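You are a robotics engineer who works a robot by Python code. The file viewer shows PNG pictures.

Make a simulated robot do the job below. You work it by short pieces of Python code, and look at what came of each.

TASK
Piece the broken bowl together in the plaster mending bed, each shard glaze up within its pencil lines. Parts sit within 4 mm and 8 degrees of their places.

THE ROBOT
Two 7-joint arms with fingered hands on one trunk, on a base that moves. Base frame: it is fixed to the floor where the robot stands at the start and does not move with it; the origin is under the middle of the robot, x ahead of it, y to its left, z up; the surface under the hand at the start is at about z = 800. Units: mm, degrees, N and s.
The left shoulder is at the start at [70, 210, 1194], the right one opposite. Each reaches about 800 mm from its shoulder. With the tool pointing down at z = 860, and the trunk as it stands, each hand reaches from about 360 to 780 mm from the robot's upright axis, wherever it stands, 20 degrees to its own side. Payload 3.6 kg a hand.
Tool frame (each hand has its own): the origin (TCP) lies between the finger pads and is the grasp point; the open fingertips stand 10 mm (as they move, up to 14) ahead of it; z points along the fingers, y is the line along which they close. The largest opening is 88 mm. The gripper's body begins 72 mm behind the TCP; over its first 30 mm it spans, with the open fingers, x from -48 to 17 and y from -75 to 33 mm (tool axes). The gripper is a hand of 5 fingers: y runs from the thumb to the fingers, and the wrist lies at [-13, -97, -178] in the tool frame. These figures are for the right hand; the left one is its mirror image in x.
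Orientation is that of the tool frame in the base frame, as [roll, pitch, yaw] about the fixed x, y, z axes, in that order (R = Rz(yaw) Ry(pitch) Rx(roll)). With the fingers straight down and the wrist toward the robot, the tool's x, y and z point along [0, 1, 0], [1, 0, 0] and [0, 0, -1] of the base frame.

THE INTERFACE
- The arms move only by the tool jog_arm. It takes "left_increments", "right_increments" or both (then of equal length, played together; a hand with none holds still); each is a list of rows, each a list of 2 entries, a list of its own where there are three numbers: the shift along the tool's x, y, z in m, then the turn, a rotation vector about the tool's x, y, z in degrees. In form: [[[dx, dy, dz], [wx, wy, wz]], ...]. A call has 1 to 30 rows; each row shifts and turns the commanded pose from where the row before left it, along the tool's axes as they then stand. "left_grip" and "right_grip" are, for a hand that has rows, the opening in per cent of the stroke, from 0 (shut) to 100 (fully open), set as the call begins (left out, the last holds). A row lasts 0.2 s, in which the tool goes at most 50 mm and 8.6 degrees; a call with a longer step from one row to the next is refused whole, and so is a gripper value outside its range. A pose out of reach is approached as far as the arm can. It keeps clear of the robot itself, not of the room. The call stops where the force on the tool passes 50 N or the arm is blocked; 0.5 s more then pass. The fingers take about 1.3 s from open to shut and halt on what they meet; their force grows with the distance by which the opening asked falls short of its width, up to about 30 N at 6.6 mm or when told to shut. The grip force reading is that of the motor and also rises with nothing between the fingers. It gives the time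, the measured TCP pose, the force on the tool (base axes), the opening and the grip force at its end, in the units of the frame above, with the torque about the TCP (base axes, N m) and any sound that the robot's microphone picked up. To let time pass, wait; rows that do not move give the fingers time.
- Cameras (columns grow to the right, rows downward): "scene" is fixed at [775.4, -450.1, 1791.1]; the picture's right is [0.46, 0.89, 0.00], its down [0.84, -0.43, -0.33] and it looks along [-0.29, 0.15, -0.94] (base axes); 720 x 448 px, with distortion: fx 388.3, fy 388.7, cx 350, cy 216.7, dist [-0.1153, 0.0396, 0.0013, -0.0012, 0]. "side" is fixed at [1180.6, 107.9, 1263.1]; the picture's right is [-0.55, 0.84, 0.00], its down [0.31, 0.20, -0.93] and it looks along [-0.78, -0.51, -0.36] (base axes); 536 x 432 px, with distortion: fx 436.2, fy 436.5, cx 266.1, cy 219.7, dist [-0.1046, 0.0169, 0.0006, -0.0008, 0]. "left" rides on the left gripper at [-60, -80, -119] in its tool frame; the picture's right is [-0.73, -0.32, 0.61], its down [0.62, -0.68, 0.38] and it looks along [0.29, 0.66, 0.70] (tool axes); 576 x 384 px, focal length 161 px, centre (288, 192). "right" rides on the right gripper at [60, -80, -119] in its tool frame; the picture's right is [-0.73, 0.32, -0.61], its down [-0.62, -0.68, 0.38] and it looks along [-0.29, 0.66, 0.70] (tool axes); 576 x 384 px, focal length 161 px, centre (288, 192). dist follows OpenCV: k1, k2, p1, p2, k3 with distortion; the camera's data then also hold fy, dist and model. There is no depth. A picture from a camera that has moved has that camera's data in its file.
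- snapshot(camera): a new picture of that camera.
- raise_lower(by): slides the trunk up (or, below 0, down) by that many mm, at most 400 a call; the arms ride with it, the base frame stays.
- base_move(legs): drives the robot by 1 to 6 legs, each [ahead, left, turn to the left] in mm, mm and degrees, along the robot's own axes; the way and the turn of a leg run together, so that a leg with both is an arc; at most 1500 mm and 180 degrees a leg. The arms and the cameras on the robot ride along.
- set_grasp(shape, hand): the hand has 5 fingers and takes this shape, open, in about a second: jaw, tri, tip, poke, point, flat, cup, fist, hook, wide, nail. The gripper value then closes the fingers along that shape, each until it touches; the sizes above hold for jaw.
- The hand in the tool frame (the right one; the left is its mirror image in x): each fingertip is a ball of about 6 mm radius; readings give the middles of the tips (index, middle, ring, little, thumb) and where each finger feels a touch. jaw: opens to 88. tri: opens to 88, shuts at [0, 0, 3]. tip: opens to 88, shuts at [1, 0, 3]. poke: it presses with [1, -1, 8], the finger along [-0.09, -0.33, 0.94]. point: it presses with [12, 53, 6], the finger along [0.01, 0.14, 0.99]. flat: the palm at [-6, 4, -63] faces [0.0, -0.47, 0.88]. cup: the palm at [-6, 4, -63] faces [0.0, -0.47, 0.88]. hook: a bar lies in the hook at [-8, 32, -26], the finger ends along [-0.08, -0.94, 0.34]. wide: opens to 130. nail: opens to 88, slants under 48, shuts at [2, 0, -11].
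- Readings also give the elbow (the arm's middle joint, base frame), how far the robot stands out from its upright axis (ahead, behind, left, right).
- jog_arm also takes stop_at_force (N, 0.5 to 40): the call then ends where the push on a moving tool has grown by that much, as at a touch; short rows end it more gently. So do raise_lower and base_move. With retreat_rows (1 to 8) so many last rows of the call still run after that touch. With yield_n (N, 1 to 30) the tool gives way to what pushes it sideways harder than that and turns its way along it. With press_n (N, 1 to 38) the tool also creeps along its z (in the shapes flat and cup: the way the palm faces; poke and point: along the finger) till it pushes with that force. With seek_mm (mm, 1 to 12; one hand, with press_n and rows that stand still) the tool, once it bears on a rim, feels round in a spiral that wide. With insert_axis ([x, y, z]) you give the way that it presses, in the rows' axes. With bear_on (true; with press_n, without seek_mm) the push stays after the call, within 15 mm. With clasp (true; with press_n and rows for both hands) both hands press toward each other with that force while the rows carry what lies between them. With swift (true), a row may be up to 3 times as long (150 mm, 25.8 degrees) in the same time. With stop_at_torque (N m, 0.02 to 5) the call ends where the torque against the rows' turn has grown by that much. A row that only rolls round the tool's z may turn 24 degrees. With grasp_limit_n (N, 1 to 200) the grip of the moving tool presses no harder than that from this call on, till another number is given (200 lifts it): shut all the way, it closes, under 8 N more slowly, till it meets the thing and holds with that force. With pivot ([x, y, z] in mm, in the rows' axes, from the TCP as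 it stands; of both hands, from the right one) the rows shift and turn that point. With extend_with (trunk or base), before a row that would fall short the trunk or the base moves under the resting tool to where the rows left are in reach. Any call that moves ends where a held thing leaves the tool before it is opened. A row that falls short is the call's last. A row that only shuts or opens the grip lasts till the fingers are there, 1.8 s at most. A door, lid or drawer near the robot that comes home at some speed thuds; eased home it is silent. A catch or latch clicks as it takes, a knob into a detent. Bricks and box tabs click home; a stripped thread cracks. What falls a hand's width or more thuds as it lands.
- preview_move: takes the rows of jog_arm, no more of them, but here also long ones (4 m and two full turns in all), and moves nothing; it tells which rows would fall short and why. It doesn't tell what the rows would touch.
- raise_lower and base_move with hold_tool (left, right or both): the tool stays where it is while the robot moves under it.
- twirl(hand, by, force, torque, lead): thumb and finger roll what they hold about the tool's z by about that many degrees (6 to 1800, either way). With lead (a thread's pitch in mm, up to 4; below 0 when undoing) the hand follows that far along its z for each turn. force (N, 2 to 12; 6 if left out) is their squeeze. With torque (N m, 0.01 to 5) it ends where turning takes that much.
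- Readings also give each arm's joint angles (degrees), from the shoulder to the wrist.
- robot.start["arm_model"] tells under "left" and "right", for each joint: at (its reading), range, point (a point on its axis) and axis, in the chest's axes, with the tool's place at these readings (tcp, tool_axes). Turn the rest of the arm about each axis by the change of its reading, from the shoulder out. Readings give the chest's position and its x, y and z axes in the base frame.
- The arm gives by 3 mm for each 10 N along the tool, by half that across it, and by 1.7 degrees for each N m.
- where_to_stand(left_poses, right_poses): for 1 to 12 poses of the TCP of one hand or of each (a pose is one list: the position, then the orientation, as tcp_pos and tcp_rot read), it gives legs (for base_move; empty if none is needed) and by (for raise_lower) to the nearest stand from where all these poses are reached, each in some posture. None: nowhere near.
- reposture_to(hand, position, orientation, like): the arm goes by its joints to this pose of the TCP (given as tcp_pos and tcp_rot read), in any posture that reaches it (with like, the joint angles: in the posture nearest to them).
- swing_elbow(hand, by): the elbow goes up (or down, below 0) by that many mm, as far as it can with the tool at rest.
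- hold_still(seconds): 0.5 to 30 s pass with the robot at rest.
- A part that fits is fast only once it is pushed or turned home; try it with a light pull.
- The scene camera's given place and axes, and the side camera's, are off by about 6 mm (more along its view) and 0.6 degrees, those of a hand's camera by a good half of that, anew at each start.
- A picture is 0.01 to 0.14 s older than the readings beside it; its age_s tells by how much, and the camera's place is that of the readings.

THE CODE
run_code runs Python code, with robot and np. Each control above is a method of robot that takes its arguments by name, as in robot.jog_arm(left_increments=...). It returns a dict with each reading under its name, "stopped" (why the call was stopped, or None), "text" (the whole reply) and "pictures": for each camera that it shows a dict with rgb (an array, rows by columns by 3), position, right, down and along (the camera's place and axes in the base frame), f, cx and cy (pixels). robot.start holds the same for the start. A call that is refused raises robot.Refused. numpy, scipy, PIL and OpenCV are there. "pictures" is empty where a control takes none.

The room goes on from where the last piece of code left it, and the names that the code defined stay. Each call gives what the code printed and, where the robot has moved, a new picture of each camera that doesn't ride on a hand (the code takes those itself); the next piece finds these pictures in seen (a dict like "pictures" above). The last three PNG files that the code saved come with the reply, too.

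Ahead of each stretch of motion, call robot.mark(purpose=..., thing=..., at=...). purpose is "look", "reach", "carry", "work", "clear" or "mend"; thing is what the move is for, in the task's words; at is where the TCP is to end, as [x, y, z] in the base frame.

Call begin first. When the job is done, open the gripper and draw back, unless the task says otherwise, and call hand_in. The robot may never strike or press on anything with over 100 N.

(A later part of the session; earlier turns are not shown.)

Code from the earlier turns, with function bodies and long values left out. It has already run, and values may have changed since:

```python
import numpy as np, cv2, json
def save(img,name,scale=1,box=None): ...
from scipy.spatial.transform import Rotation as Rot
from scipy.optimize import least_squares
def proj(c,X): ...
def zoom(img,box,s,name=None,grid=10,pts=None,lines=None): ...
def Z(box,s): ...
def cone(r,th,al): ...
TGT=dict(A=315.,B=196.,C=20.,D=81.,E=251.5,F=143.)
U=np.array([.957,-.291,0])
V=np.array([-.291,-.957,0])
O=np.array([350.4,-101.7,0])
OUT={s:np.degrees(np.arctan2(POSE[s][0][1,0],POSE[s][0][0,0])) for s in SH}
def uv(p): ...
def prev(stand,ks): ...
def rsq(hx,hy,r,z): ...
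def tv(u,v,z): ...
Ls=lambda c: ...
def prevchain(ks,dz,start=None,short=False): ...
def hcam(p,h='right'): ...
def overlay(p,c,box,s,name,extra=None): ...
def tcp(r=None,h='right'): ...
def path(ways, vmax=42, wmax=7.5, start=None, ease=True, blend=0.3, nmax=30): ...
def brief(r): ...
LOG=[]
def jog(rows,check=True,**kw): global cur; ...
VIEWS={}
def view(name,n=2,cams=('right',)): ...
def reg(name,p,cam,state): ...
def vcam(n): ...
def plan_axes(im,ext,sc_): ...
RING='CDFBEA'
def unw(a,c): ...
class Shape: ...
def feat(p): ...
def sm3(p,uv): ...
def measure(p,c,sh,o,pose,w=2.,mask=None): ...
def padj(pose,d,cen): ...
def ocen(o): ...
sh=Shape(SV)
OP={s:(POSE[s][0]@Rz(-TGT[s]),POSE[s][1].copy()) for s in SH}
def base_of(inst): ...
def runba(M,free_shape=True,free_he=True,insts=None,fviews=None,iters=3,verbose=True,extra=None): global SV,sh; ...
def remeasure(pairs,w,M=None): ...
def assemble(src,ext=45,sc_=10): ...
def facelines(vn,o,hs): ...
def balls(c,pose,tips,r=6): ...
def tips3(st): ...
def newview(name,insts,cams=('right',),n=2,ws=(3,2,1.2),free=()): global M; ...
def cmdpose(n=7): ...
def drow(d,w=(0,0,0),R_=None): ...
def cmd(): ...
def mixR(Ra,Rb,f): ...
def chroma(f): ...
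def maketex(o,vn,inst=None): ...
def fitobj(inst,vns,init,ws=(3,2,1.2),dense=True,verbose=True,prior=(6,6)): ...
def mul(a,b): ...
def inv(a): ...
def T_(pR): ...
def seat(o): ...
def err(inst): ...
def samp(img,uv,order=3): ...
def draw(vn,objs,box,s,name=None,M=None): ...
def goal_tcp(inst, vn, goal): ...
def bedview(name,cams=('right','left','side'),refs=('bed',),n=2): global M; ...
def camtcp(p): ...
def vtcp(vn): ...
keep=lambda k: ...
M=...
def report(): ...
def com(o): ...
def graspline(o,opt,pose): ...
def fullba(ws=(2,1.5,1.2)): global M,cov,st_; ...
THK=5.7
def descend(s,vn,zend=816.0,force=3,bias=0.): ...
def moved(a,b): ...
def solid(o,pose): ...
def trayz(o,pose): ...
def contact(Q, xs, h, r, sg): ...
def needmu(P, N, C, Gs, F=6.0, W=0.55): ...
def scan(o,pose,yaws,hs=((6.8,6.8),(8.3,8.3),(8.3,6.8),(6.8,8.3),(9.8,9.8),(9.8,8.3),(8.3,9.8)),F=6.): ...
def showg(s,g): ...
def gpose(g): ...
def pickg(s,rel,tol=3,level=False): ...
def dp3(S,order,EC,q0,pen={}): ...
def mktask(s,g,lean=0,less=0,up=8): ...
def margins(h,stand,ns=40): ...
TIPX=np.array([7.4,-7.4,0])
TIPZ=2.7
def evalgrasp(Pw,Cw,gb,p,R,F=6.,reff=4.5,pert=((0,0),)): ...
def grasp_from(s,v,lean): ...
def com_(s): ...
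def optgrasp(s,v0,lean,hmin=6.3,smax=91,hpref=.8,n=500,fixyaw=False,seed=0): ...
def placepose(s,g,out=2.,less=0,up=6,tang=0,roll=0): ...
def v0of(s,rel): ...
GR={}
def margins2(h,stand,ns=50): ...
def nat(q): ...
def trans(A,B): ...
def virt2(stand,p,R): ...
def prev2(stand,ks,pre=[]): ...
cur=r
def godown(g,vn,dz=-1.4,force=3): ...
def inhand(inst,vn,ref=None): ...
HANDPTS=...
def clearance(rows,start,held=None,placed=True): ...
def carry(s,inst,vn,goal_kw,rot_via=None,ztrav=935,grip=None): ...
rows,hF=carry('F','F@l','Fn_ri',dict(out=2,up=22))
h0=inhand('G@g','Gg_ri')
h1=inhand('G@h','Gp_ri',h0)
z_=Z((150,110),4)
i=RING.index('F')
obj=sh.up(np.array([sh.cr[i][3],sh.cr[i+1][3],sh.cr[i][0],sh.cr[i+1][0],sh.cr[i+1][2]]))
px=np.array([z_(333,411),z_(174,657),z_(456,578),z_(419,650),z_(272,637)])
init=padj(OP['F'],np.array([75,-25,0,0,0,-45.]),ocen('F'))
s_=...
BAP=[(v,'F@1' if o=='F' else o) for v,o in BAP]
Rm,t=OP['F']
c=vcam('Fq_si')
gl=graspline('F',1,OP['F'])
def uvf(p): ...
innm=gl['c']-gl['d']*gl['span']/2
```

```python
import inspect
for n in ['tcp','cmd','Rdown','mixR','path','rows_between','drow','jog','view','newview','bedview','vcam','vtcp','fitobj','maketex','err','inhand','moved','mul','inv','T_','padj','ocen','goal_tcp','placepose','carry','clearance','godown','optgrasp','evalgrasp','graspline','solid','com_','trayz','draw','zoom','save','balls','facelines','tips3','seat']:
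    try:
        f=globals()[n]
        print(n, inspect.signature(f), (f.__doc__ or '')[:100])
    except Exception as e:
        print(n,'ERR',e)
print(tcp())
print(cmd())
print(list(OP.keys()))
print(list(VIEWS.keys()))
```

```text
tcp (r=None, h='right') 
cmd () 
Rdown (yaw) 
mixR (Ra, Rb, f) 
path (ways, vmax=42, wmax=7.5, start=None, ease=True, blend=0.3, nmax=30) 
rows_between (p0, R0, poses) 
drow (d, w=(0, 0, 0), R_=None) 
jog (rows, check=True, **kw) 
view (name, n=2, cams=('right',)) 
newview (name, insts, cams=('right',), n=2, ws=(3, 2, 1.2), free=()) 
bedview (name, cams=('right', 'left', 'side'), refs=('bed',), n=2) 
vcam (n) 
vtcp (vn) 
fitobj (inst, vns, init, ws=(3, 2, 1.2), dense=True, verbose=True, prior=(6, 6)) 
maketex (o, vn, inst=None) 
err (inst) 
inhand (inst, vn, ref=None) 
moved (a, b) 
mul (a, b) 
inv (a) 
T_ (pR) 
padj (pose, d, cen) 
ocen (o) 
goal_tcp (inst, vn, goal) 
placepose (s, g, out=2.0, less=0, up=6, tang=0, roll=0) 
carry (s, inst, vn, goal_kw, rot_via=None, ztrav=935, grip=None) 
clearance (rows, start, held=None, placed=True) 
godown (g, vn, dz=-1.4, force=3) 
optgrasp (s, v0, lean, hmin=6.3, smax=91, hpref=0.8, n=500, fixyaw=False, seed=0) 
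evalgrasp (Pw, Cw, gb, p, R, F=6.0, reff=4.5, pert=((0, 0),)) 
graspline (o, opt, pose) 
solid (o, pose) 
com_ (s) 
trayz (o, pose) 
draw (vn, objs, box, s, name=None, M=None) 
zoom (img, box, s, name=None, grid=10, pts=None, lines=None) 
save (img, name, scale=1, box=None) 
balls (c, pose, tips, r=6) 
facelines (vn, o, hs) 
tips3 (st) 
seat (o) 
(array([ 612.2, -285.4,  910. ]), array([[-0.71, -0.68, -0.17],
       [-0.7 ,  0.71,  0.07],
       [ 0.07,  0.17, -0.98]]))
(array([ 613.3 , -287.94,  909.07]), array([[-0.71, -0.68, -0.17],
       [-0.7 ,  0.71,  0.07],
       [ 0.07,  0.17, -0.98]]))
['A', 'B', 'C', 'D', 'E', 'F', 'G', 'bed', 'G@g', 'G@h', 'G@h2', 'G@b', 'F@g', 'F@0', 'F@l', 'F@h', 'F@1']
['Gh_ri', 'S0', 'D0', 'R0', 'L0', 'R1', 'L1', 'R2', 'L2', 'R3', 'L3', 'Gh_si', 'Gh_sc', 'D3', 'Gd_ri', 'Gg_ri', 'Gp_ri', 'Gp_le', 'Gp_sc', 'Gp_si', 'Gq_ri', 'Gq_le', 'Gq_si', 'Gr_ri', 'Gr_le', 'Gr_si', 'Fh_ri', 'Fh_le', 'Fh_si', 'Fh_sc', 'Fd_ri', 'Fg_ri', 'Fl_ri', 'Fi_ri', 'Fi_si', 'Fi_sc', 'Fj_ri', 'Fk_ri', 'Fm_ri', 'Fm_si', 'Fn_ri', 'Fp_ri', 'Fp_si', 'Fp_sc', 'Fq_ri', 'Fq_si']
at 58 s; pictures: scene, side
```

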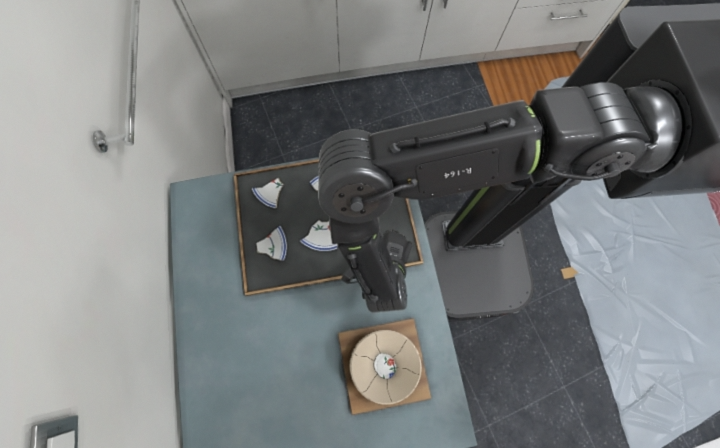

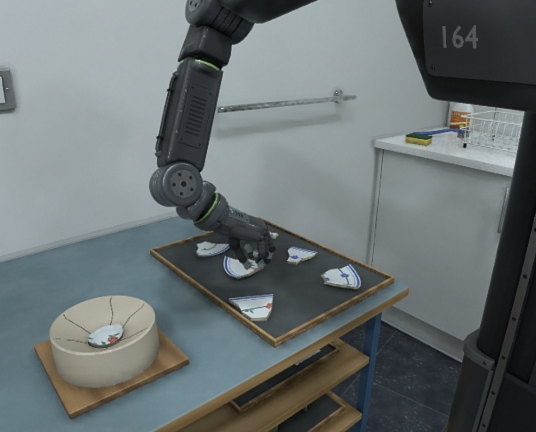

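```python
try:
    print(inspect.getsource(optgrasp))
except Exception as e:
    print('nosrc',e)
import dis
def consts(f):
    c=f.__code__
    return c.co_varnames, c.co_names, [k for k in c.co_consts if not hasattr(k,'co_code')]
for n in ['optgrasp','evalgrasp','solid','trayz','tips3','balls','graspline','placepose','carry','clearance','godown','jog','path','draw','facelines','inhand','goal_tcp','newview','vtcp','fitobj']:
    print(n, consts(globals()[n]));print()
r=robot.snapshot(camera='right')
save(r['pictures']['right']['rgb'],'r.png',scale=2)
```

```text
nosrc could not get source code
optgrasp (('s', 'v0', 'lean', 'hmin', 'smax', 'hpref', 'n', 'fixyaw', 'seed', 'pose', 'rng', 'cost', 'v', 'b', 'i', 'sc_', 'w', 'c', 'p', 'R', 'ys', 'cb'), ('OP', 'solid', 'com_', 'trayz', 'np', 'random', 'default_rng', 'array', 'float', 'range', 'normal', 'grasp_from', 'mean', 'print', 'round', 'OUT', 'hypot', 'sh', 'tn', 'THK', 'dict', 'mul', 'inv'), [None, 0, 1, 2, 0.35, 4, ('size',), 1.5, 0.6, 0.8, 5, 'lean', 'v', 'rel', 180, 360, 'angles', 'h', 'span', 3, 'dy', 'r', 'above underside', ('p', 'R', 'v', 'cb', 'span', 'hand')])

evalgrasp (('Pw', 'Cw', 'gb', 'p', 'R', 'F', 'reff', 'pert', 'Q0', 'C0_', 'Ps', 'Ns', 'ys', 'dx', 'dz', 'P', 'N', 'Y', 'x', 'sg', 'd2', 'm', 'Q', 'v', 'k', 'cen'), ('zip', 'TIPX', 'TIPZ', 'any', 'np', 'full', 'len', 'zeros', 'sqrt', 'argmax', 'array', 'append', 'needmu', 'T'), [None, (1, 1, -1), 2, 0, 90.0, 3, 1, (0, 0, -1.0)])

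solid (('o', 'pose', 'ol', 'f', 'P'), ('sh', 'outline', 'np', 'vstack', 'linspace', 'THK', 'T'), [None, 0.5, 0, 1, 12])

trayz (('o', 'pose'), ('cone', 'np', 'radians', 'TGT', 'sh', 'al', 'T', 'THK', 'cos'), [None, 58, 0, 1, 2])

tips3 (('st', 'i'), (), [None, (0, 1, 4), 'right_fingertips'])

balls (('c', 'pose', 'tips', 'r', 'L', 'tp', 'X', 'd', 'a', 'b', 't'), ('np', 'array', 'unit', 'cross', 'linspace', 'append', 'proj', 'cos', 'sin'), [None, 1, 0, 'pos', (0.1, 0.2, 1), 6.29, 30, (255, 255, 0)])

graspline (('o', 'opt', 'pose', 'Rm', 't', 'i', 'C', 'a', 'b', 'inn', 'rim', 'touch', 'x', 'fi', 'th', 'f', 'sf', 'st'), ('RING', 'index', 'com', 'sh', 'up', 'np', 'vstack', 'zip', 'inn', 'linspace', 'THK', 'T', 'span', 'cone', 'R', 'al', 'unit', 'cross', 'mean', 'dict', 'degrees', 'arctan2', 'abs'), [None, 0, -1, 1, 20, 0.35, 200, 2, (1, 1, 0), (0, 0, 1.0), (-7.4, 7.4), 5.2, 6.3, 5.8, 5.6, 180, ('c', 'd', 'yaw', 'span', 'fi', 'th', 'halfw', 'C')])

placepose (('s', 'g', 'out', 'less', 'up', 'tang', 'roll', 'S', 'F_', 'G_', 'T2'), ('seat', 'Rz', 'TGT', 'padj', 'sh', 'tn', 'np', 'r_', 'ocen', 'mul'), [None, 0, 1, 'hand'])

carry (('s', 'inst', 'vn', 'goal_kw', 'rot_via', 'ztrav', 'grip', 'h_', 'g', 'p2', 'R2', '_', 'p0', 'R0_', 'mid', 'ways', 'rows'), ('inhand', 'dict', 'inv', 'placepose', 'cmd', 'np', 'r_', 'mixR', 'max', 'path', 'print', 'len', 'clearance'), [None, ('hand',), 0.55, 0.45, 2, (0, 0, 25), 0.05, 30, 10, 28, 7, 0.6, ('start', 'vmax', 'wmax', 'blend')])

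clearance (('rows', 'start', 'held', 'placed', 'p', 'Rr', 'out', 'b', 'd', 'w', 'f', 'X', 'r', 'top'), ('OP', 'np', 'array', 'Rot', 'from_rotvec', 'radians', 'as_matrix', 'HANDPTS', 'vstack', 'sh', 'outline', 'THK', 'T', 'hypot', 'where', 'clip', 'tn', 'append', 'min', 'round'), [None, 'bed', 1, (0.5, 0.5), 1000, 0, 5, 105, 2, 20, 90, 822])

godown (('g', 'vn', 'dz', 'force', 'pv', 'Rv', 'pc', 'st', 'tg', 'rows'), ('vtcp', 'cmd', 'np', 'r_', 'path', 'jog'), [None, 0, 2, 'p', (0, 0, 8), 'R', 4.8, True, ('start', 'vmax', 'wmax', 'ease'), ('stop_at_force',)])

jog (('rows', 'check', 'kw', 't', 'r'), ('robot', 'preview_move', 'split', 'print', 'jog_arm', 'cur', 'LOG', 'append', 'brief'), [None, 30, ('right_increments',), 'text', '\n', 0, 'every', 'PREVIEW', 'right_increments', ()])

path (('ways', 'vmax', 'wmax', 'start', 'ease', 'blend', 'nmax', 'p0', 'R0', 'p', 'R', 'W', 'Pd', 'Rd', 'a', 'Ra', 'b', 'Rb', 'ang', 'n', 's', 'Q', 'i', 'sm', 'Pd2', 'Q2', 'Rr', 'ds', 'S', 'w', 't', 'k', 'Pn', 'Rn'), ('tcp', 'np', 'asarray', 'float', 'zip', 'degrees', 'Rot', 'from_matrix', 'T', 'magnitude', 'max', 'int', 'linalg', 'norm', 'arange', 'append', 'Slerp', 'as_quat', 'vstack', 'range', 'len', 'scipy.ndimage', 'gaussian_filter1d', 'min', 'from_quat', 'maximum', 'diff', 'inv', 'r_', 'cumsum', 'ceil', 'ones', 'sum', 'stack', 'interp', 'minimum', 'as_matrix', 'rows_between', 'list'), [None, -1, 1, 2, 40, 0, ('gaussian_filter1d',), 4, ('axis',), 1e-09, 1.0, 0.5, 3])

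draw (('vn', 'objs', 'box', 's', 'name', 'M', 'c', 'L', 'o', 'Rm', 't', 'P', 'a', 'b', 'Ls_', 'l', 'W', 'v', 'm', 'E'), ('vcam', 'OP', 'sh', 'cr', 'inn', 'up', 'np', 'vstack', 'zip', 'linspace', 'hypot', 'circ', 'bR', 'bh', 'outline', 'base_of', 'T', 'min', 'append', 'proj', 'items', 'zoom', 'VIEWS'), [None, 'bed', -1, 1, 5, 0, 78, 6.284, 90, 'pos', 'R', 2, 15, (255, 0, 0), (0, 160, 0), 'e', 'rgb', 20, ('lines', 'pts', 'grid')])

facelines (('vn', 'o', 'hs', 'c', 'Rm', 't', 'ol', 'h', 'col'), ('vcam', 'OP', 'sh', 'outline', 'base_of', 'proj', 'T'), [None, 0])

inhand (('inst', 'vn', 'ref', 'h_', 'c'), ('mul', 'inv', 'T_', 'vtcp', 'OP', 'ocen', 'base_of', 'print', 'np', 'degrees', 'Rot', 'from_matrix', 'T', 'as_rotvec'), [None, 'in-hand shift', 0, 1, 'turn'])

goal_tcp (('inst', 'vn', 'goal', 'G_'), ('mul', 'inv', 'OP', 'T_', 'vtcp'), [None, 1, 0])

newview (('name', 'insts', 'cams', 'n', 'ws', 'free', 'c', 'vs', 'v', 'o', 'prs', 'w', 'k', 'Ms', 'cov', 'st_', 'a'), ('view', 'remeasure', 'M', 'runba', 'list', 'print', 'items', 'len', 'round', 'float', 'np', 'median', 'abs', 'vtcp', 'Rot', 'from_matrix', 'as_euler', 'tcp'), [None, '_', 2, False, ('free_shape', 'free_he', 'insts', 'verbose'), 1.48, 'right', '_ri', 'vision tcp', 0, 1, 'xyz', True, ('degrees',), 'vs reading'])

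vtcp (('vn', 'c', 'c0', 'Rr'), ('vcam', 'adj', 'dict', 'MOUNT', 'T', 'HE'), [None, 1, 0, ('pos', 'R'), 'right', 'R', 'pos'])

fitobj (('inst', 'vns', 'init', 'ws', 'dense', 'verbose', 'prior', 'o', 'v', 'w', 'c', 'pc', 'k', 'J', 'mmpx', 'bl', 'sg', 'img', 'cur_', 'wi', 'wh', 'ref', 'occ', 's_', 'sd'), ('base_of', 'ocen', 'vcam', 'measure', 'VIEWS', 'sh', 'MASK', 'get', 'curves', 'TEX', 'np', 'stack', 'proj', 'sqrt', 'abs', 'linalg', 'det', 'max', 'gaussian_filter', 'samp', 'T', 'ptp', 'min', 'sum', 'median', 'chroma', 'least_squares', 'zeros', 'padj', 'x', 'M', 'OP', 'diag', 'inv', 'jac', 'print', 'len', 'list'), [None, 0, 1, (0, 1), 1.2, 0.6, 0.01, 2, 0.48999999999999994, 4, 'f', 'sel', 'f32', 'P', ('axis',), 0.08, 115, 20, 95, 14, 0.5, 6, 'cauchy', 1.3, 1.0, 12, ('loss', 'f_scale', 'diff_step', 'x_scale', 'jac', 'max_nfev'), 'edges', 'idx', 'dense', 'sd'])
at 58 s; pictures: r.png
```

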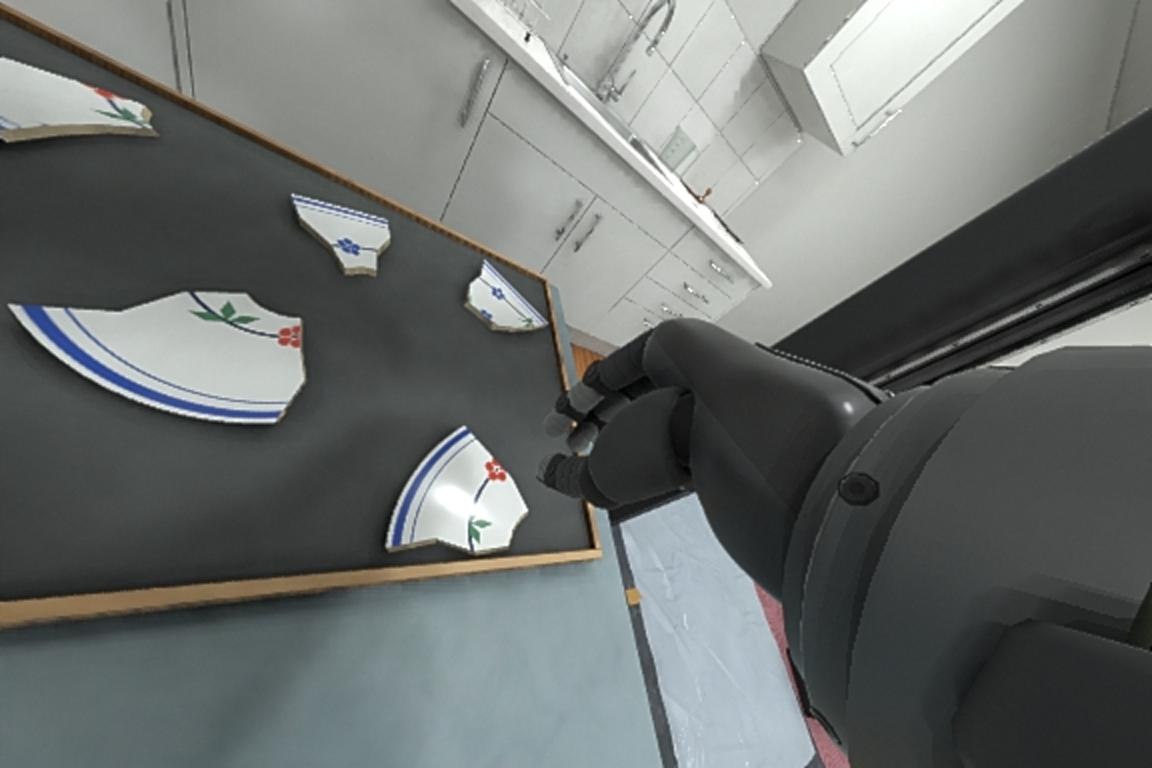

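```python
np.set_printoptions(precision=1,suppress=True,linewidth=160)
print(OUT['F'], com_('F'), TIPX,TIPZ)
print({k:(np.round(v['v'],1),round(v['span'],1)) for k,v in GR.items()})
print(sh.keys() if hasattr(sh,'keys') else [a for a in dir(sh) if not a.startswith('_')])
print(cur['text'])
for a,b in [('G@g','Gg_ri'),('G@h','Gp_ri'),('G@h2','Gq_ri')]:
    print(a, VIEWS[b].keys())
    break
for l in LOG[-22:]:
    print(l if isinstance(l,str) else (type(l), l.get('time') if hasattr(l,'get') else len(l)))
```

```text
-134.43951489296003 [-46.9  37.5  35.4] [ 7.4 -7.4  0. ] 2.7
{('F', 85): (array([ 8.5, 10.2,  8.7,  0.8]), np.float64(70.4)), ('F', -95): (array([-173. ,   -4.5,    7.7,    0.1]), np.float64(73.5)), ('B', 90): (array([-89.8,  -6.1,   6.6,  -0.9]), np.float64(74.8)), ('B', -90): (array([-264.9,    8.4,    6.9,   -0.8]), np.float64(75.3)), ('C', 95): (array([218.8,   5.8,   8.7,  -1. ]), np.float64(86.3)), ('C', -95): (array([31. , -5.6,  7.5, -0.4]), np.float64(86.6)), ('E', 85): (array([46.8,  0.3,  8.3, -0.7]), np.float64(88.6)), ('E', -95): (array([-131.9,   -7.3,    8.8,   -0.1]), np.float64(84.5)), ('A', -115): (array([-180.8,    0.4,    7.6,    0.8]), np.float64(84.8)), ('A', 115): (array([44.7, -1.8,  6.8, -0.3]), np.float64(84.9)), ('D', -135): (array([-67.9,   1.4,   6.6,  -0.3]), np.float64(82.5)), ('D', 135): (array([206.2,   5.1,   7.9,   0.6]), np.float64(88.4)), ('D', 115): (array([187.5,   2. ,   7.1,  -0.3]), np.float64(88.8)), ('D', 55): (array([124.6,   7.6,   7.2,  -0.9]), np.float64(88.7)), ('D', -55): (array([16.8, -2.7,  7.8,  0.2]), np.float64(86.4))}
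['R', 'al', 'bR', 'bRin', 'bh', 'cr', 'curves', 'gap', 'inn', 'outline', 'poly', 'r0', 'rb', 'rt', 'span', 'tn', 'up', 'v', 'vine', 'vr']
time: 57.1
left_tcp_pos: [1175.8, -130.4, 1340.7]
left_tcp_rot: [-179.9, -0.1, 67.0]
left_contact_force: [0.6, -0.2, 0.1]
left_wrist_torque: [-0.02, 0.01, 0.02]
left_gripper_width: 87.9
left_finger_force: 0.0
left_shape: jaw
left_fingertips: [[-4.7, 49.3, 2.2], [9.7, 50.0, 3.3], [22.6, 49.7, 0.4], [36.3, 47.9, -15.6], [0.1, -49.6, 2.1]]
left_joint angles: [116.2, 6.7, -97.2, 85.8, 79.8, -80.9, 80.6]
left_elbow: [1115.1, 217.4, 1513.9]
right_tcp_pos: [612.2, -285.4, 910.0]
right_tcp_rot: [170.3, -4.1, -135.4]
right_contact_force: [-0.4, 0.8, -0.4]
right_wrist_torque: [0.01, -0.03, 0.01]
right_gripper_width: 28.9
right_finger_force: 0.1
right_shape: tri
right_fingertips: [[6.8, 21.8, 3.6], [-7.2, 22.2, 3.5], [-20.9, -5.8, -46.9], [-30.2, -6.9, -51.8], [-0.2, -20.2, 2.3]]
right_joint angles: [8.3, 85.2, -74.2, 100.9, 96.8, -67.1, -149.9]
right_elbow: [588.6, -357.8, 1331.8]
right joints allow a turn about the tool's z of: [70.0, -70.0]
trunk travel left (down, up): [-919.0, 21.0]
robot x, y, heading: [710.6, 149.4, -22.8]
stands out: [603.0, 267.0, 275.0, 575.0]
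chest position: [711.1, 147.1, 1383.5]
chest axes: [[0.9202, -0.3914, -0.002], [0.3914, 0.9202, 0.0019], [0.0011, -0.0025, 1.0]]
stopped in row 11 (right hand): the held thing left the tool; the commanded pose is now the measured one
G@g dict_keys(['position', 'right', 'down', 'along', 'f', 'cx', 'cy', 'age_s', 'rgb', 'f32', 'state', 'cam', 'fe', 'd'])
(<class 'dict'>, 12.3)
(<class 'dict'>, 13.7)
(<class 'dict'>, 15.6)
(<class 'dict'>, 20.1)
(<class 'dict'>, 21.6)
(<class 'dict'>, 23.8)
(<class 'dict'>, 26.9)
(<class 'dict'>, 28.9)
(<class 'dict'>, 29.7)
(<class 'dict'>, 31.4)
(<class 'dict'>, 32.8)
(<class 'dict'>, 48.8)
(<class 'dict'>, 50.7)
(<class 'dict'>, 53.4)
(<class 'dict'>, 54.6)
(<class 'dict'>, 57.1)
at 58 s; pictures: none, as the robot has not moved
```

```python
ol=sh.outline('F',0.5); print(ol.shape, ol[:3], sh.tn, sh.R, sh.al, THK)
I_=(np.eye(3),np.zeros(3))
S_=solid('F',I_); print(type(S_), getattr(S_,'shape',None))
r_=np.hypot(S_[:,0],S_[:,1]); dz=S_[:,2]-r_*sh.tn; print(dz.min(),dz.max())
print(trayz('F',OP['F']))
for s in 'ABCDEF':
    print(s, com_(s), trayz(s,OP[s]), np.hypot(*com_(s)[:2]))
for k in ['Fg_ri','Fl_ri','Fi_ri','Fj_ri','Fk_ri','Fm_ri','Fn_ri','Gg_ri','Gp_ri','Gq_ri']:
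    st=VIEWS[k]['state']; print(k, st['time'], st['right_gripper_width'], st['right_finger_force'], tips3(st))
print({k:v for k,v in BAP.items()} if isinstance(BAP,dict) else BAP[-14:])
```

```text
(487, 3) [[-8.3 23.8 15.3]
 [-8.4 24.3 15.6]
 [-8.5 24.8 15.9]] 0.6072957353984907 89.89091862203729 31.2701313298575 5.7
<class 'numpy.ndarray'> (5844, 3)
-5.700000000000003 0.0
808.6876473650389
A [ 44.  -44.4  36.6] 808.9909906961304 62.5178520196331
B [-60.8 -17.   36.7] 808.8545520842251 63.131636719386734
C [56.9 16.5 35.6] 808.9700433669483 59.28395668303653
D [ 9.2 61.  36.5] 808.7655408064574 61.711149656327926
E [-16.1 -56.9  35.4] 808.8537626515431 59.1704679755765
F [-46.9  37.5  35.4] 808.6876473650389 60.02995042306365
Fg_ri 31.4 74.0 5.2 [[6.9, 43.5, 4.1], [-6.9, 41.2, 2.7], [-0.5, -40.8, 2.2]]
Fl_ri 32.8 56.1 0.0 [[7.2, 40.3, 3.1], [-7.2, 30.8, 3.6], [0.0, -32.7, 3.5]]
Fi_ri 40.0 0.0 6.4 [[8.4, 4.3, 2.3], [-6.9, 1.9, 3.1], [0.7, -1.7, 2.1]]
Fj_ri 48.8 76.0 0.0 [[7.3, 44.0, 3.6], [-6.6, 44.1, 3.5], [0.0, -43.3, 2.8]]
Fk_ri 50.7 76.0 0.1 [[7.3, 44.0, 3.6], [-6.6, 44.1, 3.5], [0.0, -43.3, 2.8]]
Fm_ri 53.4 56.1 6.2 [[8.6, 36.0, 3.0], [-7.0, 33.8, 2.9], [-0.5, -35.5, 2.1]]
Fn_ri 54.6 57.2 5.6 [[6.8, 36.1, 3.9], [-7.0, 33.8, 2.9], [0.8, -34.5, 3.7]]
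Gg_ri 15.6 48.0 5.9 [[7.6, 26.5, 3.0], [-7.3, 28.3, 2.5], [-0.5, -33.5, 3.1]]
Gp_ri 20.1 48.6 5.4 [[7.1, 27.1, 4.2], [-7.3, 28.3, 2.5], [-0.5, -33.5, 3.1]]
Gq_ri 21.6 46.7 6.0 [[6.9, 26.8, 2.9], [-7.3, 28.3, 2.5], [-0.1, -32.9, 2.3]]
[('Fh_le', 'bed'), ('Fh_si', 'bed'), ('Fh_sc', 'bed'), ('Fh_le', 'G@b'), ('Fh_si', 'G@b'), ('Fi_ri', 'C'), ('Fi_ri', 'B'), ('Fi_ri', 'E'), ('Fi_ri', 'F@1'), ('Fi_si', 'bed'), ('Fi_si', 'F@1'), ('Fi_si', 'G@b'), ('Fi_sc', 'bed'), ('Fi_sc', 'G@b')]
at 58 s; pictures: none, as the robot has not moved
```

```python
from scipy.spatial import cKDTree
I_=(np.eye(3),np.zeros(3))
def prism(o):
    ol=sh.outline(o,0.25)
    return ol
PRI={o:prism(o) for o in 'ABCDEFG'}
KD={o:cKDTree(np.vstack([PRI[o]-[0,0,THK*f] for f in np.linspace(0,1,24)])) for o in 'ABCDEFG'}
def closest(o,X):
    # X (...,3) in bowl frame -> closest point on the edge band
    sp=X.shape; X=X.reshape(-1,3)
    d,i=KD[o].query(X); ol=PRI[o]; n=len(ol); j=i%n
    best=np.full(len(X),1e9); Q=np.zeros_like(X); H=np.zeros(len(X))
    for a in (-1,0):
        A=ol[(j+a)%n]; B=ol[(j+a+1)%n]; e=B-A
        e2=(e[:,:2]**2).sum(1)+1e-12
        t=np.clip(((X-A)[:,:2]*e[:,:2]).sum(1)/e2,0,1)
        P=A+t[:,None]*e; h=P[:,2]-X[:,2]
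        for off,m in ((0,h<0),(THK,h>THK)):
            t2=np.clip(((X-(A-[0,0,off]))*e).sum(1)/((e**2).sum(1)+1e-12),0,1)
            P=np.where(m[:,None],A+t2[:,None]*e,P)
        hh=np.clip(P[:,2]-X[:,2],0,THK); q=P-hh[:,None]*[0,0,1.]
        dd=np.linalg.norm(X-q,axis=1); m=dd<best
        best[m]=dd[m]; Q[m]=q[m]; H[m]=h[m]
    return Q.reshape(sp),best.reshape(sp[:-1]),H.reshape(sp[:-1])
def skew(v):
    S=np.zeros(v.shape[:-1]+(3,3)); S[...,0,1]=-v[...,2];S[...,0,2]=v[...,1];S[...,1,0]=v[...,2];S[...,1,2]=-v[...,0];S[...,2,0]=-v[...,1];S[...,2,1]=v[...,0]; return S
TX=np.array([7.2,-7.2,0.]); SG=np.array([1,1,-1.]); RB=5.2
def closein(o,Rh,th,y0=50):
    # Rh,th: bowl frame -> hand frame, (n,3,3),(n,3). returns ball y
    n=len(Rh); Y=np.tile(SG*y0,(n,1)); 
    for it in range(40):
        Bc=np.stack([np.tile(TX,(n,1)),Y,np.full((n,3),TIPZ)],-1)
        Xo=np.einsum('nji,nkj->nki',Rh,Bc-th[:,None])
        Q,d,H=closest(o,Xo)
        Y=Y-SG*np.clip(d-RB,-1,6)*(1.0 if it>3 else 0.95)
        Y=np.where(SG*Y<0,0,Y)
    return Y,d
def creep(o,Rh,th,F=6.,W=0.4,c0=4.,reff=3.,T=14,dt=0.2,mu=0.6,gdir=None,kf=2.3,trace=False):
    Rh=Rh.copy(); th=th.copy(); n=len(Rh); C=com_(o)
    Y,d=closein(o,Rh,th); ok=(np.abs(d-RB)<0.3)
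    alive=ok[:,2]&(ok[:,0]&ok[:,1]); tl=np.where(alive,T,0.).astype(float); dY0=Y[:,0]-Y[:,1]
    R0=Rh.copy(); c00=np.einsum('nij,j->ni',Rh,C)+th; out=[]; mu0=None; Y0=Y.copy(); snap={}
    for k in range(int(round(T/dt))):
        g=np.array([0,0,1.]) if gdir is None else gdir(k*dt)
        Bc=np.stack([np.tile(TX,(n,1)),Y,np.full((n,3),TIPZ)],-1)
        Xo=np.einsum('nji,nkj->nki',Rh,Bc-th[:,None]); Q,d,H=closest(o,Xo)
        No=(Xo-Q)/d[...,None]; N=np.einsum('nij,nkj->nki',Rh,No); P=np.einsum('nij,nkj->nki',Rh,Q)+th[:,None]
        cc=np.einsum('nij,j->ni',Rh,C)+th; r=P-cc[:,None]
        df=np.clip(kf*((Y[:,0]-Y[:,1])-dY0),-0.8*F,0.8*F)
        Fi=np.stack([F/2+df/2,F/2-df/2,np.full(n,F)],1)
        A=np.zeros((n,12,12)); b=np.zeros((n,12)); b[:,:3]=-W*g; Ds=[]
        for i in range(3):
            J=np.zeros((n,3,12)); J[:,:,:3]=np.eye(3); J[:,:,3:6]=-skew(r[:,i]); J[:,1,6+i]=-1   # v_obj - v_ball
            Pt=np.eye(3)-N[:,i,:,None]*N[:,i,None,:]
            Fm=-c0*Pt@J; Ds.append(Fm.copy()); Fm[:,:,9+i]=-N[:,i]
            A[:,:3]+=Fm; A[:,3:6]+=skew(r[:,i])@Fm
            A[:,3:6,3:6]+=-c0*reff**2*N[:,i,:,None]*N[:,i,None,:]
            A[:,6+i]=-Fm[:,1]; A[:,6+i,6+i]-=0.02; b[:,6+i]=SG[i]*Fi[:,i]
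            A[:,9+i]=np.einsum('nj,njk->nk',N[:,i],J); b[:,9+i]=np.clip(d[:,i]-RB,-0.3,0.3)/dt*0.7
        A[:,3:6,3:6]-=np.eye(3)*1e-2
        A[~alive]=np.eye(12); b[~alive]=0
        x=np.linalg.solve(A,b[...,None])[...,0]
        ft=np.stack([np.linalg.norm(np.einsum('njk,nk->nj',Ds[i],x),axis=1) for i in range(3)],1)
        Nn=np.maximum(x[:,9:],1e-3)
        ratio=np.maximum(ft[:,2]/Nn[:,2],(ft[:,0]+ft[:,1])/(Nn[:,0]+Nn[:,1]))
        if mu0 is None: mu0=ratio.copy(); H0=H.copy()
        dead=alive&(ratio>mu); tl[dead]=k*dt; alive&=~dead; x[~alive]=0
        dR=Rot.from_rotvec(x[:,3:6]*dt).as_matrix()
        th=np.einsum('nij,nj->ni',dR,th-cc)+cc+x[:,:3]*dt; Rh=dR@Rh; Y=Y+x[:,6:9]*dt
        shift=cc-c00; turn=np.degrees(Rot.from_matrix(Rh@R0.transpose(0,2,1)).as_rotvec())
        if trace and k%3==0 and alive[0]: print('t %.1f'%(k*dt),'shift',shift[0],'turn',turn[0],'H',H[0],'Y',Y[0],'mu %.2f'%ratio[0])
        if abs(k*dt-6)<1e-6: snap=dict(shift=shift.copy(),turn=turn.copy(),mu6=ratio.copy())
    return dict(tl=tl,mu0=mu0,H0=H0,Y0=Y0,**snap)
print([ (v,i) for v,i in BAP if i.startswith('F@') ])
for inst,vn in [('F@g','Fg_ri'),('F@g','Fm_ri'),('F@h','Fn_ri'),('F@l','Fl_ri'),('F@1','Fm_ri')]:
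    try:
        h=inhand(inst,vn); print(inst,vn,h[0]@com_('F')+h[1], Rot.from_matrix(h[0]).as_euler('xyz',degrees=True))
    except Exception as e: print(inst,vn,e)
print([k for k in M.keys() if 'F@' in str(k)])
```

```text
[('S0', 'F@0'), ('D0', 'F@0'), ('R0', 'F@0'), ('L0', 'F@0'), ('R1', 'F@0'), ('L1', 'F@0'), ('R2', 'F@0'), ('R3', 'F@0'), ('Fh_ri', 'F@0'), ('Fi_ri', 'F@1'), ('Fi_si', 'F@1')]
F@g Fg_ri [-0.4 -1.8  3.9] [158.8  24.2  44.4]
F@g Fm_ri [ 6.5 -0.1  5.2] [165.1  19.1 133.3]
F@h Fn_ri [ 48.1 -65.  -85.9] [110.9  22.4 176.3]
F@l Fl_ri [-0.4 -3.3 -0.6] [157.3  24.9  45.1]
F@1 Fm_ri [6.3 0.3 5.2] [165.7  19.1 134.9]
[('Fg_ri', 'F@g'), ('S0', 'F@0'), ('D0', 'F@0'), ('R0', 'F@0'), ('L0', 'F@0'), ('R1', 'F@0'), ('L1', 'F@0'), ('R2', 'F@0'), ('R3', 'F@0'), ('Fh_ri', 'F@0'), ('Fm_ri', 'F@g'), ('Fn_ri', 'F@l')]
at 58 s; pictures: none, as the robot has not moved
```

```python
h0=inhand('F@g','Fm_ri'); h1=inhand('F@l','Fn_ri','F@g') if False else inhand('F@l','Fn_ri')
print('measured shift', (h1[0]@com_('F')+h1[1])-(h0[0]@com_('F')+h0[1]), np.degrees(Rot.from_matrix(h1[0]@h0[0].T).as_rotvec()))
Rv=vtcp('Fm_ri')[1]; g=Rv.T@np.array([0,0,-1.]); print(g)
for h in (h0,h1):
  for dzt in (0,-1.5):
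    print('--- tips dz',dzt)
    o=creep('F',h[0][None],(h[1]-[0,0,dzt])[None],gdir=lambda t:g,trace=True,T=8); print(o['tl'],o['mu0'])
```

```text
measured shift [0.4 0.  0.8] [ 0.4 -1.3  1.3]
[0.1 0.  1. ]
--- tips dz 0
t 0.0 shift [0. 0. 0.] turn [ 0. -0.  0.] H [4.8 2.3 2.4] Y [ 38.6  35.3 -35.5] mu 0.30
t 0.6 shift [0.2 0.  0.1] turn [ 0.  -0.2  0.2] H [4.7 2.3 2.2] Y [ 38.6  35.3 -35.4] mu 0.30
t 1.2 shift [0.3 0.1 0.2] turn [ 0.  -0.3  0.3] H [4.6 2.2 2.1] Y [ 38.5  35.3 -35.4] mu 0.31
t 1.8 shift [0.5 0.1 0.3] turn [ 0.  -0.5  0.4] H [4.4 2.1 2. ] Y [ 38.5  35.2 -35.3] mu 0.31
t 2.4 shift [0.6 0.1 0.4] turn [ 0.  -0.6  0.5] H [4.3 2.  1.9] Y [ 38.5  35.2 -35.2] mu 0.32
t 3.0 shift [0.8 0.1 0.5] turn [ 0.  -0.8  0.7] H [4.2 1.9 1.8] Y [ 38.5  35.2 -35.1] mu 0.32
t 3.6 shift [1.  0.2 0.6] turn [ 0.  -1.   0.8] H [4.  1.8 1.7] Y [ 38.5  35.1 -35. ] mu 0.32
t 4.2 shift [1.1 0.2 0.7] turn [ 0.  -1.1  0.9] H [3.9 1.7 1.5] Y [ 38.5  35.1 -34.9] mu 0.32
t 4.8 shift [1.3 0.2 0.8] turn [ 0.  -1.3  1. ] H [3.8 1.7 1.4] Y [ 38.5  35.1 -34.9] mu 0.33
t 5.4 shift [1.4 0.3 0.9] turn [ 0.  -1.5  1.1] H [3.6 1.6 1.3] Y [ 38.5  35.1 -34.8] mu 0.33
t 6.0 shift [1.6 0.3 1. ] turn [ 0.  -1.7  1.2] H [3.5 1.5 1.2] Y [ 38.5  35.  -34.7] mu 0.33
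t 6.6 shift [1.7 0.3 1.1] turn [ 0.  -2.   1.3] H [3.4 1.4 1.1] Y [ 38.5  35.  -34.6] mu 0.34
t 7.2 shift [1.9 0.4 1.2] turn [ 0.  -2.2  1.4] H [3.2 1.4 1. ] Y [ 38.5  35.  -34.5] mu 0.34
t 7.8 shift [2.  0.4 1.3] turn [ 0.  -2.4  1.4] H [3.1 1.3 0.9] Y [ 38.5  35.  -34.5] mu 0.34
[8.] [0.3]
--- tips dz -1.5
t 0.0 shift [0. 0. 0.] turn [ 0. -0.  0.] H [3.1 0.6 0.6] Y [ 38.3  35.1 -35.4] mu 0.30
t 0.6 shift [0.2 0.  0.1] turn [ 0.  -0.2  0.2] H [2.9 0.5 0.5] Y [ 38.3  35.1 -35.4] mu 0.31
t 1.2 shift [0.3 0.1 0.2] turn [ 0.  -0.3  0.3] H [2.8 0.4 0.4] Y [ 38.3  35.  -35.3] mu 0.31
t 1.8 shift [0.5 0.1 0.3] turn [ 0.  -0.4  0.4] H [2.7 0.3 0.3] Y [ 38.3  35.  -35.2] mu 0.31
t 2.4 shift [0.6 0.1 0.4] turn [ 0.  -0.6  0.5] H [2.6 0.2 0.2] Y [ 38.3  35.  -35.1] mu 0.32
t 3.0 shift [0.8 0.1 0.5] turn [ 0.  -0.8  0.7] H [2.4 0.2 0. ] Y [ 38.3  34.9 -35. ] mu 0.32
t 3.6 shift [0.9 0.2 0.6] turn [ 0.  -0.9  0.8] H [ 2.3  0.1 -0.1] Y [ 38.3  34.9 -34.9] mu 0.32
t 4.2 shift [1.1 0.2 0.7] turn [-0.  -1.1  0.9] H [ 2.2 -0.  -0.2] Y [ 38.3  34.9 -34.8] mu 0.32
t 4.8 shift [1.2 0.2 0.8] turn [-0.1 -1.3  1. ] H [ 2.  -0.1 -0.4] Y [ 38.3  34.8 -34.8] mu 0.33
t 5.4 shift [1.4 0.3 1. ] turn [-0.1 -1.5  1.1] H [ 1.9 -0.1 -0.6] Y [ 38.3  34.8 -34.7] mu 0.34
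t 6.0 shift [1.5 0.3 1.1] turn [-0.2 -1.7  1.2] H [ 1.8 -0.3 -0.6] Y [ 38.2  34.8 -34.5] mu 0.36
t 6.6 shift [1.7 0.3 1.3] turn [-0.3 -1.8  1.3] H [ 1.6 -0.3 -0.9] Y [ 38.2  34.7 -34.4] mu 0.40
t 7.2 shift [1.8 0.3 1.5] turn [-0.5 -2.   1.4] H [ 1.5 -0.3 -1.2] Y [ 38.2  34.7 -34.3] mu 0.46
t 7.8 shift [1.9 0.4 1.7] turn [-0.7 -2.2  1.4] H [ 1.4 -0.5 -1.5] Y [ 38.1  34.6 -34.1] mu 0.53
[8.] [0.3]
--- tips dz 0
t 0.0 shift [0. 0. 0.] turn [-0. -0.  0.] H [3.7 1.6 1.8] Y [ 38.5  35.  -35.3] mu 0.32
t 0.6 shift [0.2 0.  0.1] turn [-0.  -0.2  0.1] H [3.6 1.5 1.7] Y [ 38.5  35.  -35.2] mu 0.32
t 1.2 shift [0.3 0.1 0.2] turn [-0.  -0.3  0.2] H [3.4 1.4 1.5] Y [ 38.5  35.  -35.1] mu 0.32
t 1.8 shift [0.5 0.1 0.3] turn [-0.  -0.5  0.3] H [3.3 1.4 1.4] Y [ 38.5  34.9 -35. ] mu 0.33
t 2.4 shift [0.6 0.1 0.4] turn [-0.  -0.7  0.4] H [3.2 1.3 1.3] Y [ 38.5  34.9 -35. ] mu 0.33
t 3.0 shift [0.8 0.2 0.5] turn [-0.  -0.8  0.5] H [3.1 1.2 1.2] Y [ 38.5  34.9 -34.9] mu 0.33
t 3.6 shift [0.9 0.2 0.6] turn [-0.1 -1.   0.6] H [2.9 1.1 1. ] Y [ 38.5  34.9 -34.8] mu 0.34
t 4.2 shift [1.  0.2 0.7] turn [-0.1 -1.2  0.7] H [2.8 1.  0.9] Y [ 38.5  34.8 -34.7] mu 0.34
t 4.8 shift [1.2 0.3 0.8] turn [-0.1 -1.4  0.8] H [2.7 1.  0.8] Y [ 38.5  34.8 -34.6] mu 0.34
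t 5.4 shift [1.3 0.3 1. ] turn [-0.1 -1.6  0.9] H [2.5 0.9 0.7] Y [ 38.5  34.8 -34.6] mu 0.34
t 6.0 shift [1.5 0.3 1.1] turn [-0.1 -1.8  0.9] H [2.4 0.8 0.6] Y [ 38.4  34.8 -34.5] mu 0.35
t 6.6 shift [1.6 0.4 1.2] turn [-0.1 -2.   1. ] H [2.3 0.7 0.4] Y [ 38.4  34.7 -34.4] mu 0.35
t 7.2 shift [1.7 0.4 1.3] turn [-0.1 -2.2  1.1] H [2.1 0.7 0.3] Y [ 38.4  34.7 -34.3] mu 0.35
t 7.8 shift [1.9 0.4 1.4] turn [-0.1 -2.5  1.1] H [2.  0.6 0.2] Y [ 38.4  34.7 -34.2] mu 0.35
[8.] [0.3]
--- tips dz -1.5
t 0.0 shift [0. 0. 0.] turn [-0. -0.  0.] H [ 1.9 -0.1  0. ] Y [ 38.3  34.8 -35.2] mu 0.33
t 0.6 shift [0.2 0.  0.1] turn [-0.  -0.1  0.1] H [ 1.8 -0.2 -0.1] Y [ 38.3  34.7 -35.1] mu 0.34
t 1.2 shift [0.3 0.1 0.2] turn [-0.  -0.2  0.2] H [ 1.7 -0.3 -0.2] Y [ 38.3  34.7 -35. ] mu 0.35
t 1.8 shift [0.5 0.1 0.3] turn [-0.1 -0.3  0.3] H [ 1.5 -0.5 -0.4] Y [ 38.3  34.7 -34.9] mu 0.35
t 2.4 shift [0.6 0.1 0.5] turn [-0.1 -0.4  0.4] H [ 1.4 -0.5 -0.6] Y [ 38.3  34.6 -34.8] mu 0.36
t 3.0 shift [0.8 0.2 0.6] turn [-0.2 -0.4  0.5] H [ 1.3 -0.5 -0.8] Y [ 38.2  34.6 -34.7] mu 0.37
t 3.6 shift [0.9 0.2 0.8] turn [-0.4 -0.5  0.6] H [ 1.2 -0.7 -0.9] Y [ 38.2  34.5 -34.5] mu 0.41
t 4.2 shift [1.1 0.2 1. ] turn [-0.5 -0.6  0.7] H [ 1.  -0.8 -1.2] Y [ 38.2  34.5 -34.4] mu 0.47
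t 4.8 shift [1.2 0.3 1.2] turn [-0.7 -0.6  0.7] H [ 0.9 -0.8 -1.5] Y [ 38.1  34.4 -34.2] mu 0.55
[5.2] [0.3]
at 58 s; pictures: none, as the robot has not moved
```

```python
print([k for k in M.keys() if 'G@' in str(k)])
hs=[inhand(a,b) for a,b in [('G@g','Gg_ri'),('G@h','Gp_ri'),('G@h2','Gq_ri')]]
try: cG=com_('G')
except Exception as e: print(e); cG=ocen('G')
print(cG, PRI['G'][:,2].min(), PRI['G'][:,2].max())
for h in hs[1:]:
    print('measured shift', (h[0]@cG+h[1])-(hs[0][0]@cG+hs[0][1]), np.degrees(Rot.from_matrix(h[0]@hs[0][0].T).as_rotvec()))
print(hs[0][0]@cG+hs[0][1], Rot.from_matrix(hs[0][0]).as_euler('xyz',degrees=True))
for c0 in (4,1.7):
    o=creep('G',hs[0][0][None],(hs[0][1]-[0,0,-1.5])[None],W=0.25,c0=c0,trace=True,T=6.2); print(o['tl'],o['mu0'])
```

```text
[('Gg_ri', 'G@g'), ('Gp_ri', 'G@h'), ('Gp_le', 'G@h'), ('Gp_si', 'G@h'), ('Gq_ri', 'G@h2'), ('Gq_le', 'G@h2'), ('Gq_si', 'G@h2'), ('Gr_ri', 'G@b'), ('Gr_le', 'G@b'), ('Gr_si', 'G@b'), ('Fh_le', 'G@b'), ('Fh_si', 'G@b'), ('Fh_sc', 'G@b'), ('Fi_si', 'G@b'), ('Fi_sc', 'G@b')]
[-0.1 -0.   7.9] 14.357323133741492 18.03730474093293
measured shift [ 0.5 -0.8 -0.2] [ 1.  -2.   4.2]
measured shift [ 0.4 -0.4 -0.1] [1.3 0.4 4.1]
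[ 0.2 -1.9  7. ] [-178.    -0.7  121.3]
t 0.0 shift [0. 0. 0.] turn [ 0.  -0.   0.1] H [2.9 3.  2.1] Y [ 29.   30.  -33.6] mu 0.16
t 0.6 shift [0. 0. 0.] turn [ 0.  -0.   0.2] H [2.8 3.  2.1] Y [ 29.   30.  -33.6] mu 0.16
t 1.2 shift [0. 0. 0.] turn [ 0.  -0.1  0.4] H [2.8 2.9 2.1] Y [ 29.   30.  -33.6] mu 0.16
t 1.8 shift [0. 0. 0.] turn [ 0.  -0.1  0.6] H [2.8 2.9 2.1] Y [ 29.   30.  -33.6] mu 0.16
t 2.4 shift [0. 0. 0.] turn [ 0.  -0.1  0.8] H [2.8 2.9 2.1] Y [ 29.   30.  -33.6] mu 0.15
t 3.0 shift [0.1 0.  0.1] turn [ 0.  -0.2  0.9] H [2.7 2.9 2.1] Y [ 29.   30.  -33.6] mu 0.15
t 3.6 shift [0.1 0.  0.1] turn [ 0.1 -0.2  1.1] H [2.7 2.9 2. ] Y [ 29.   30.  -33.5] mu 0.15
t 4.2 shift [0.1 0.  0.1] turn [ 0.1 -0.2  1.3] H [2.7 2.9 2. ] Y [ 29.   30.  -33.5] mu 0.14
t 4.8 shift [0.1 0.  0.1] turn [ 0.1 -0.3  1.4] H [2.7 2.8 2. ] Y [ 29.   30.  -33.5] mu 0.14
t 5.4 shift [0.1 0.  0.1] turn [ 0.1 -0.3  1.6] H [2.6 2.8 2. ] Y [ 29.   29.9 -33.5] mu 0.14
t 6.0 shift [0.1 0.  0.1] turn [ 0.1 -0.3  1.7] H [2.6 2.8 2. ] Y [ 29.   29.9 -33.5] mu 0.14
[6.2] [0.2]
t 0.0 shift [0. 0. 0.] turn [ 0.  -0.   0.1] H [2.9 3.  2.1] Y [ 29.   30.  -33.6] mu 0.16
t 0.6 shift [0. 0. 0.] turn [ 0.  -0.1  0.6] H [2.8 2.9 2.1] Y [ 29.   30.  -33.6] mu 0.16
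t 1.2 shift [0.1 0.  0.1] turn [ 0.  -0.2  1. ] H [2.7 2.9 2.1] Y [ 29.   30.  -33.6] mu 0.15
t 1.8 shift [0.1 0.  0.1] turn [ 0.1 -0.2  1.3] H [2.7 2.9 2. ] Y [ 29.   30.  -33.5] mu 0.14
t 2.4 shift [0.1 0.  0.1] turn [ 0.1 -0.3  1.7] H [2.6 2.8 2. ] Y [ 29.   29.9 -33.5] mu 0.14
t 3.0 shift [0.1 0.  0.1] turn [ 0.1 -0.4  2. ] H [2.6 2.8 1.9] Y [ 29.   29.9 -33.5] mu 0.13
t 3.6 shift [0.1 0.1 0.2] turn [ 0.1 -0.5  2.3] H [2.5 2.7 1.9] Y [ 28.9  29.9 -33.5] mu 0.12
t 4.2 shift [0.1 0.1 0.2] turn [ 0.1 -0.5  2.6] H [2.5 2.7 1.9] Y [ 28.9  29.9 -33.5] mu 0.12
t 4.8 shift [0.1 0.1 0.2] turn [ 0.1 -0.6  2.8] H [2.4 2.7 1.9] Y [ 28.9  29.9 -33.4] mu 0.11
t 5.4 shift [0.1 0.1 0.3] turn [ 0.1 -0.7  3.1] H [2.4 2.6 1.8] Y [ 28.9  29.9 -33.4] mu 0.11
t 6.0 shift [0.1 0.1 0.3] turn [ 0.2 -0.7  3.3] H [2.3 2.6 1.8] Y [ 28.9  29.9 -33.4] mu 0.10
[6.2] [0.2]
at 58 s; pictures: none, as the robot has not moved
```

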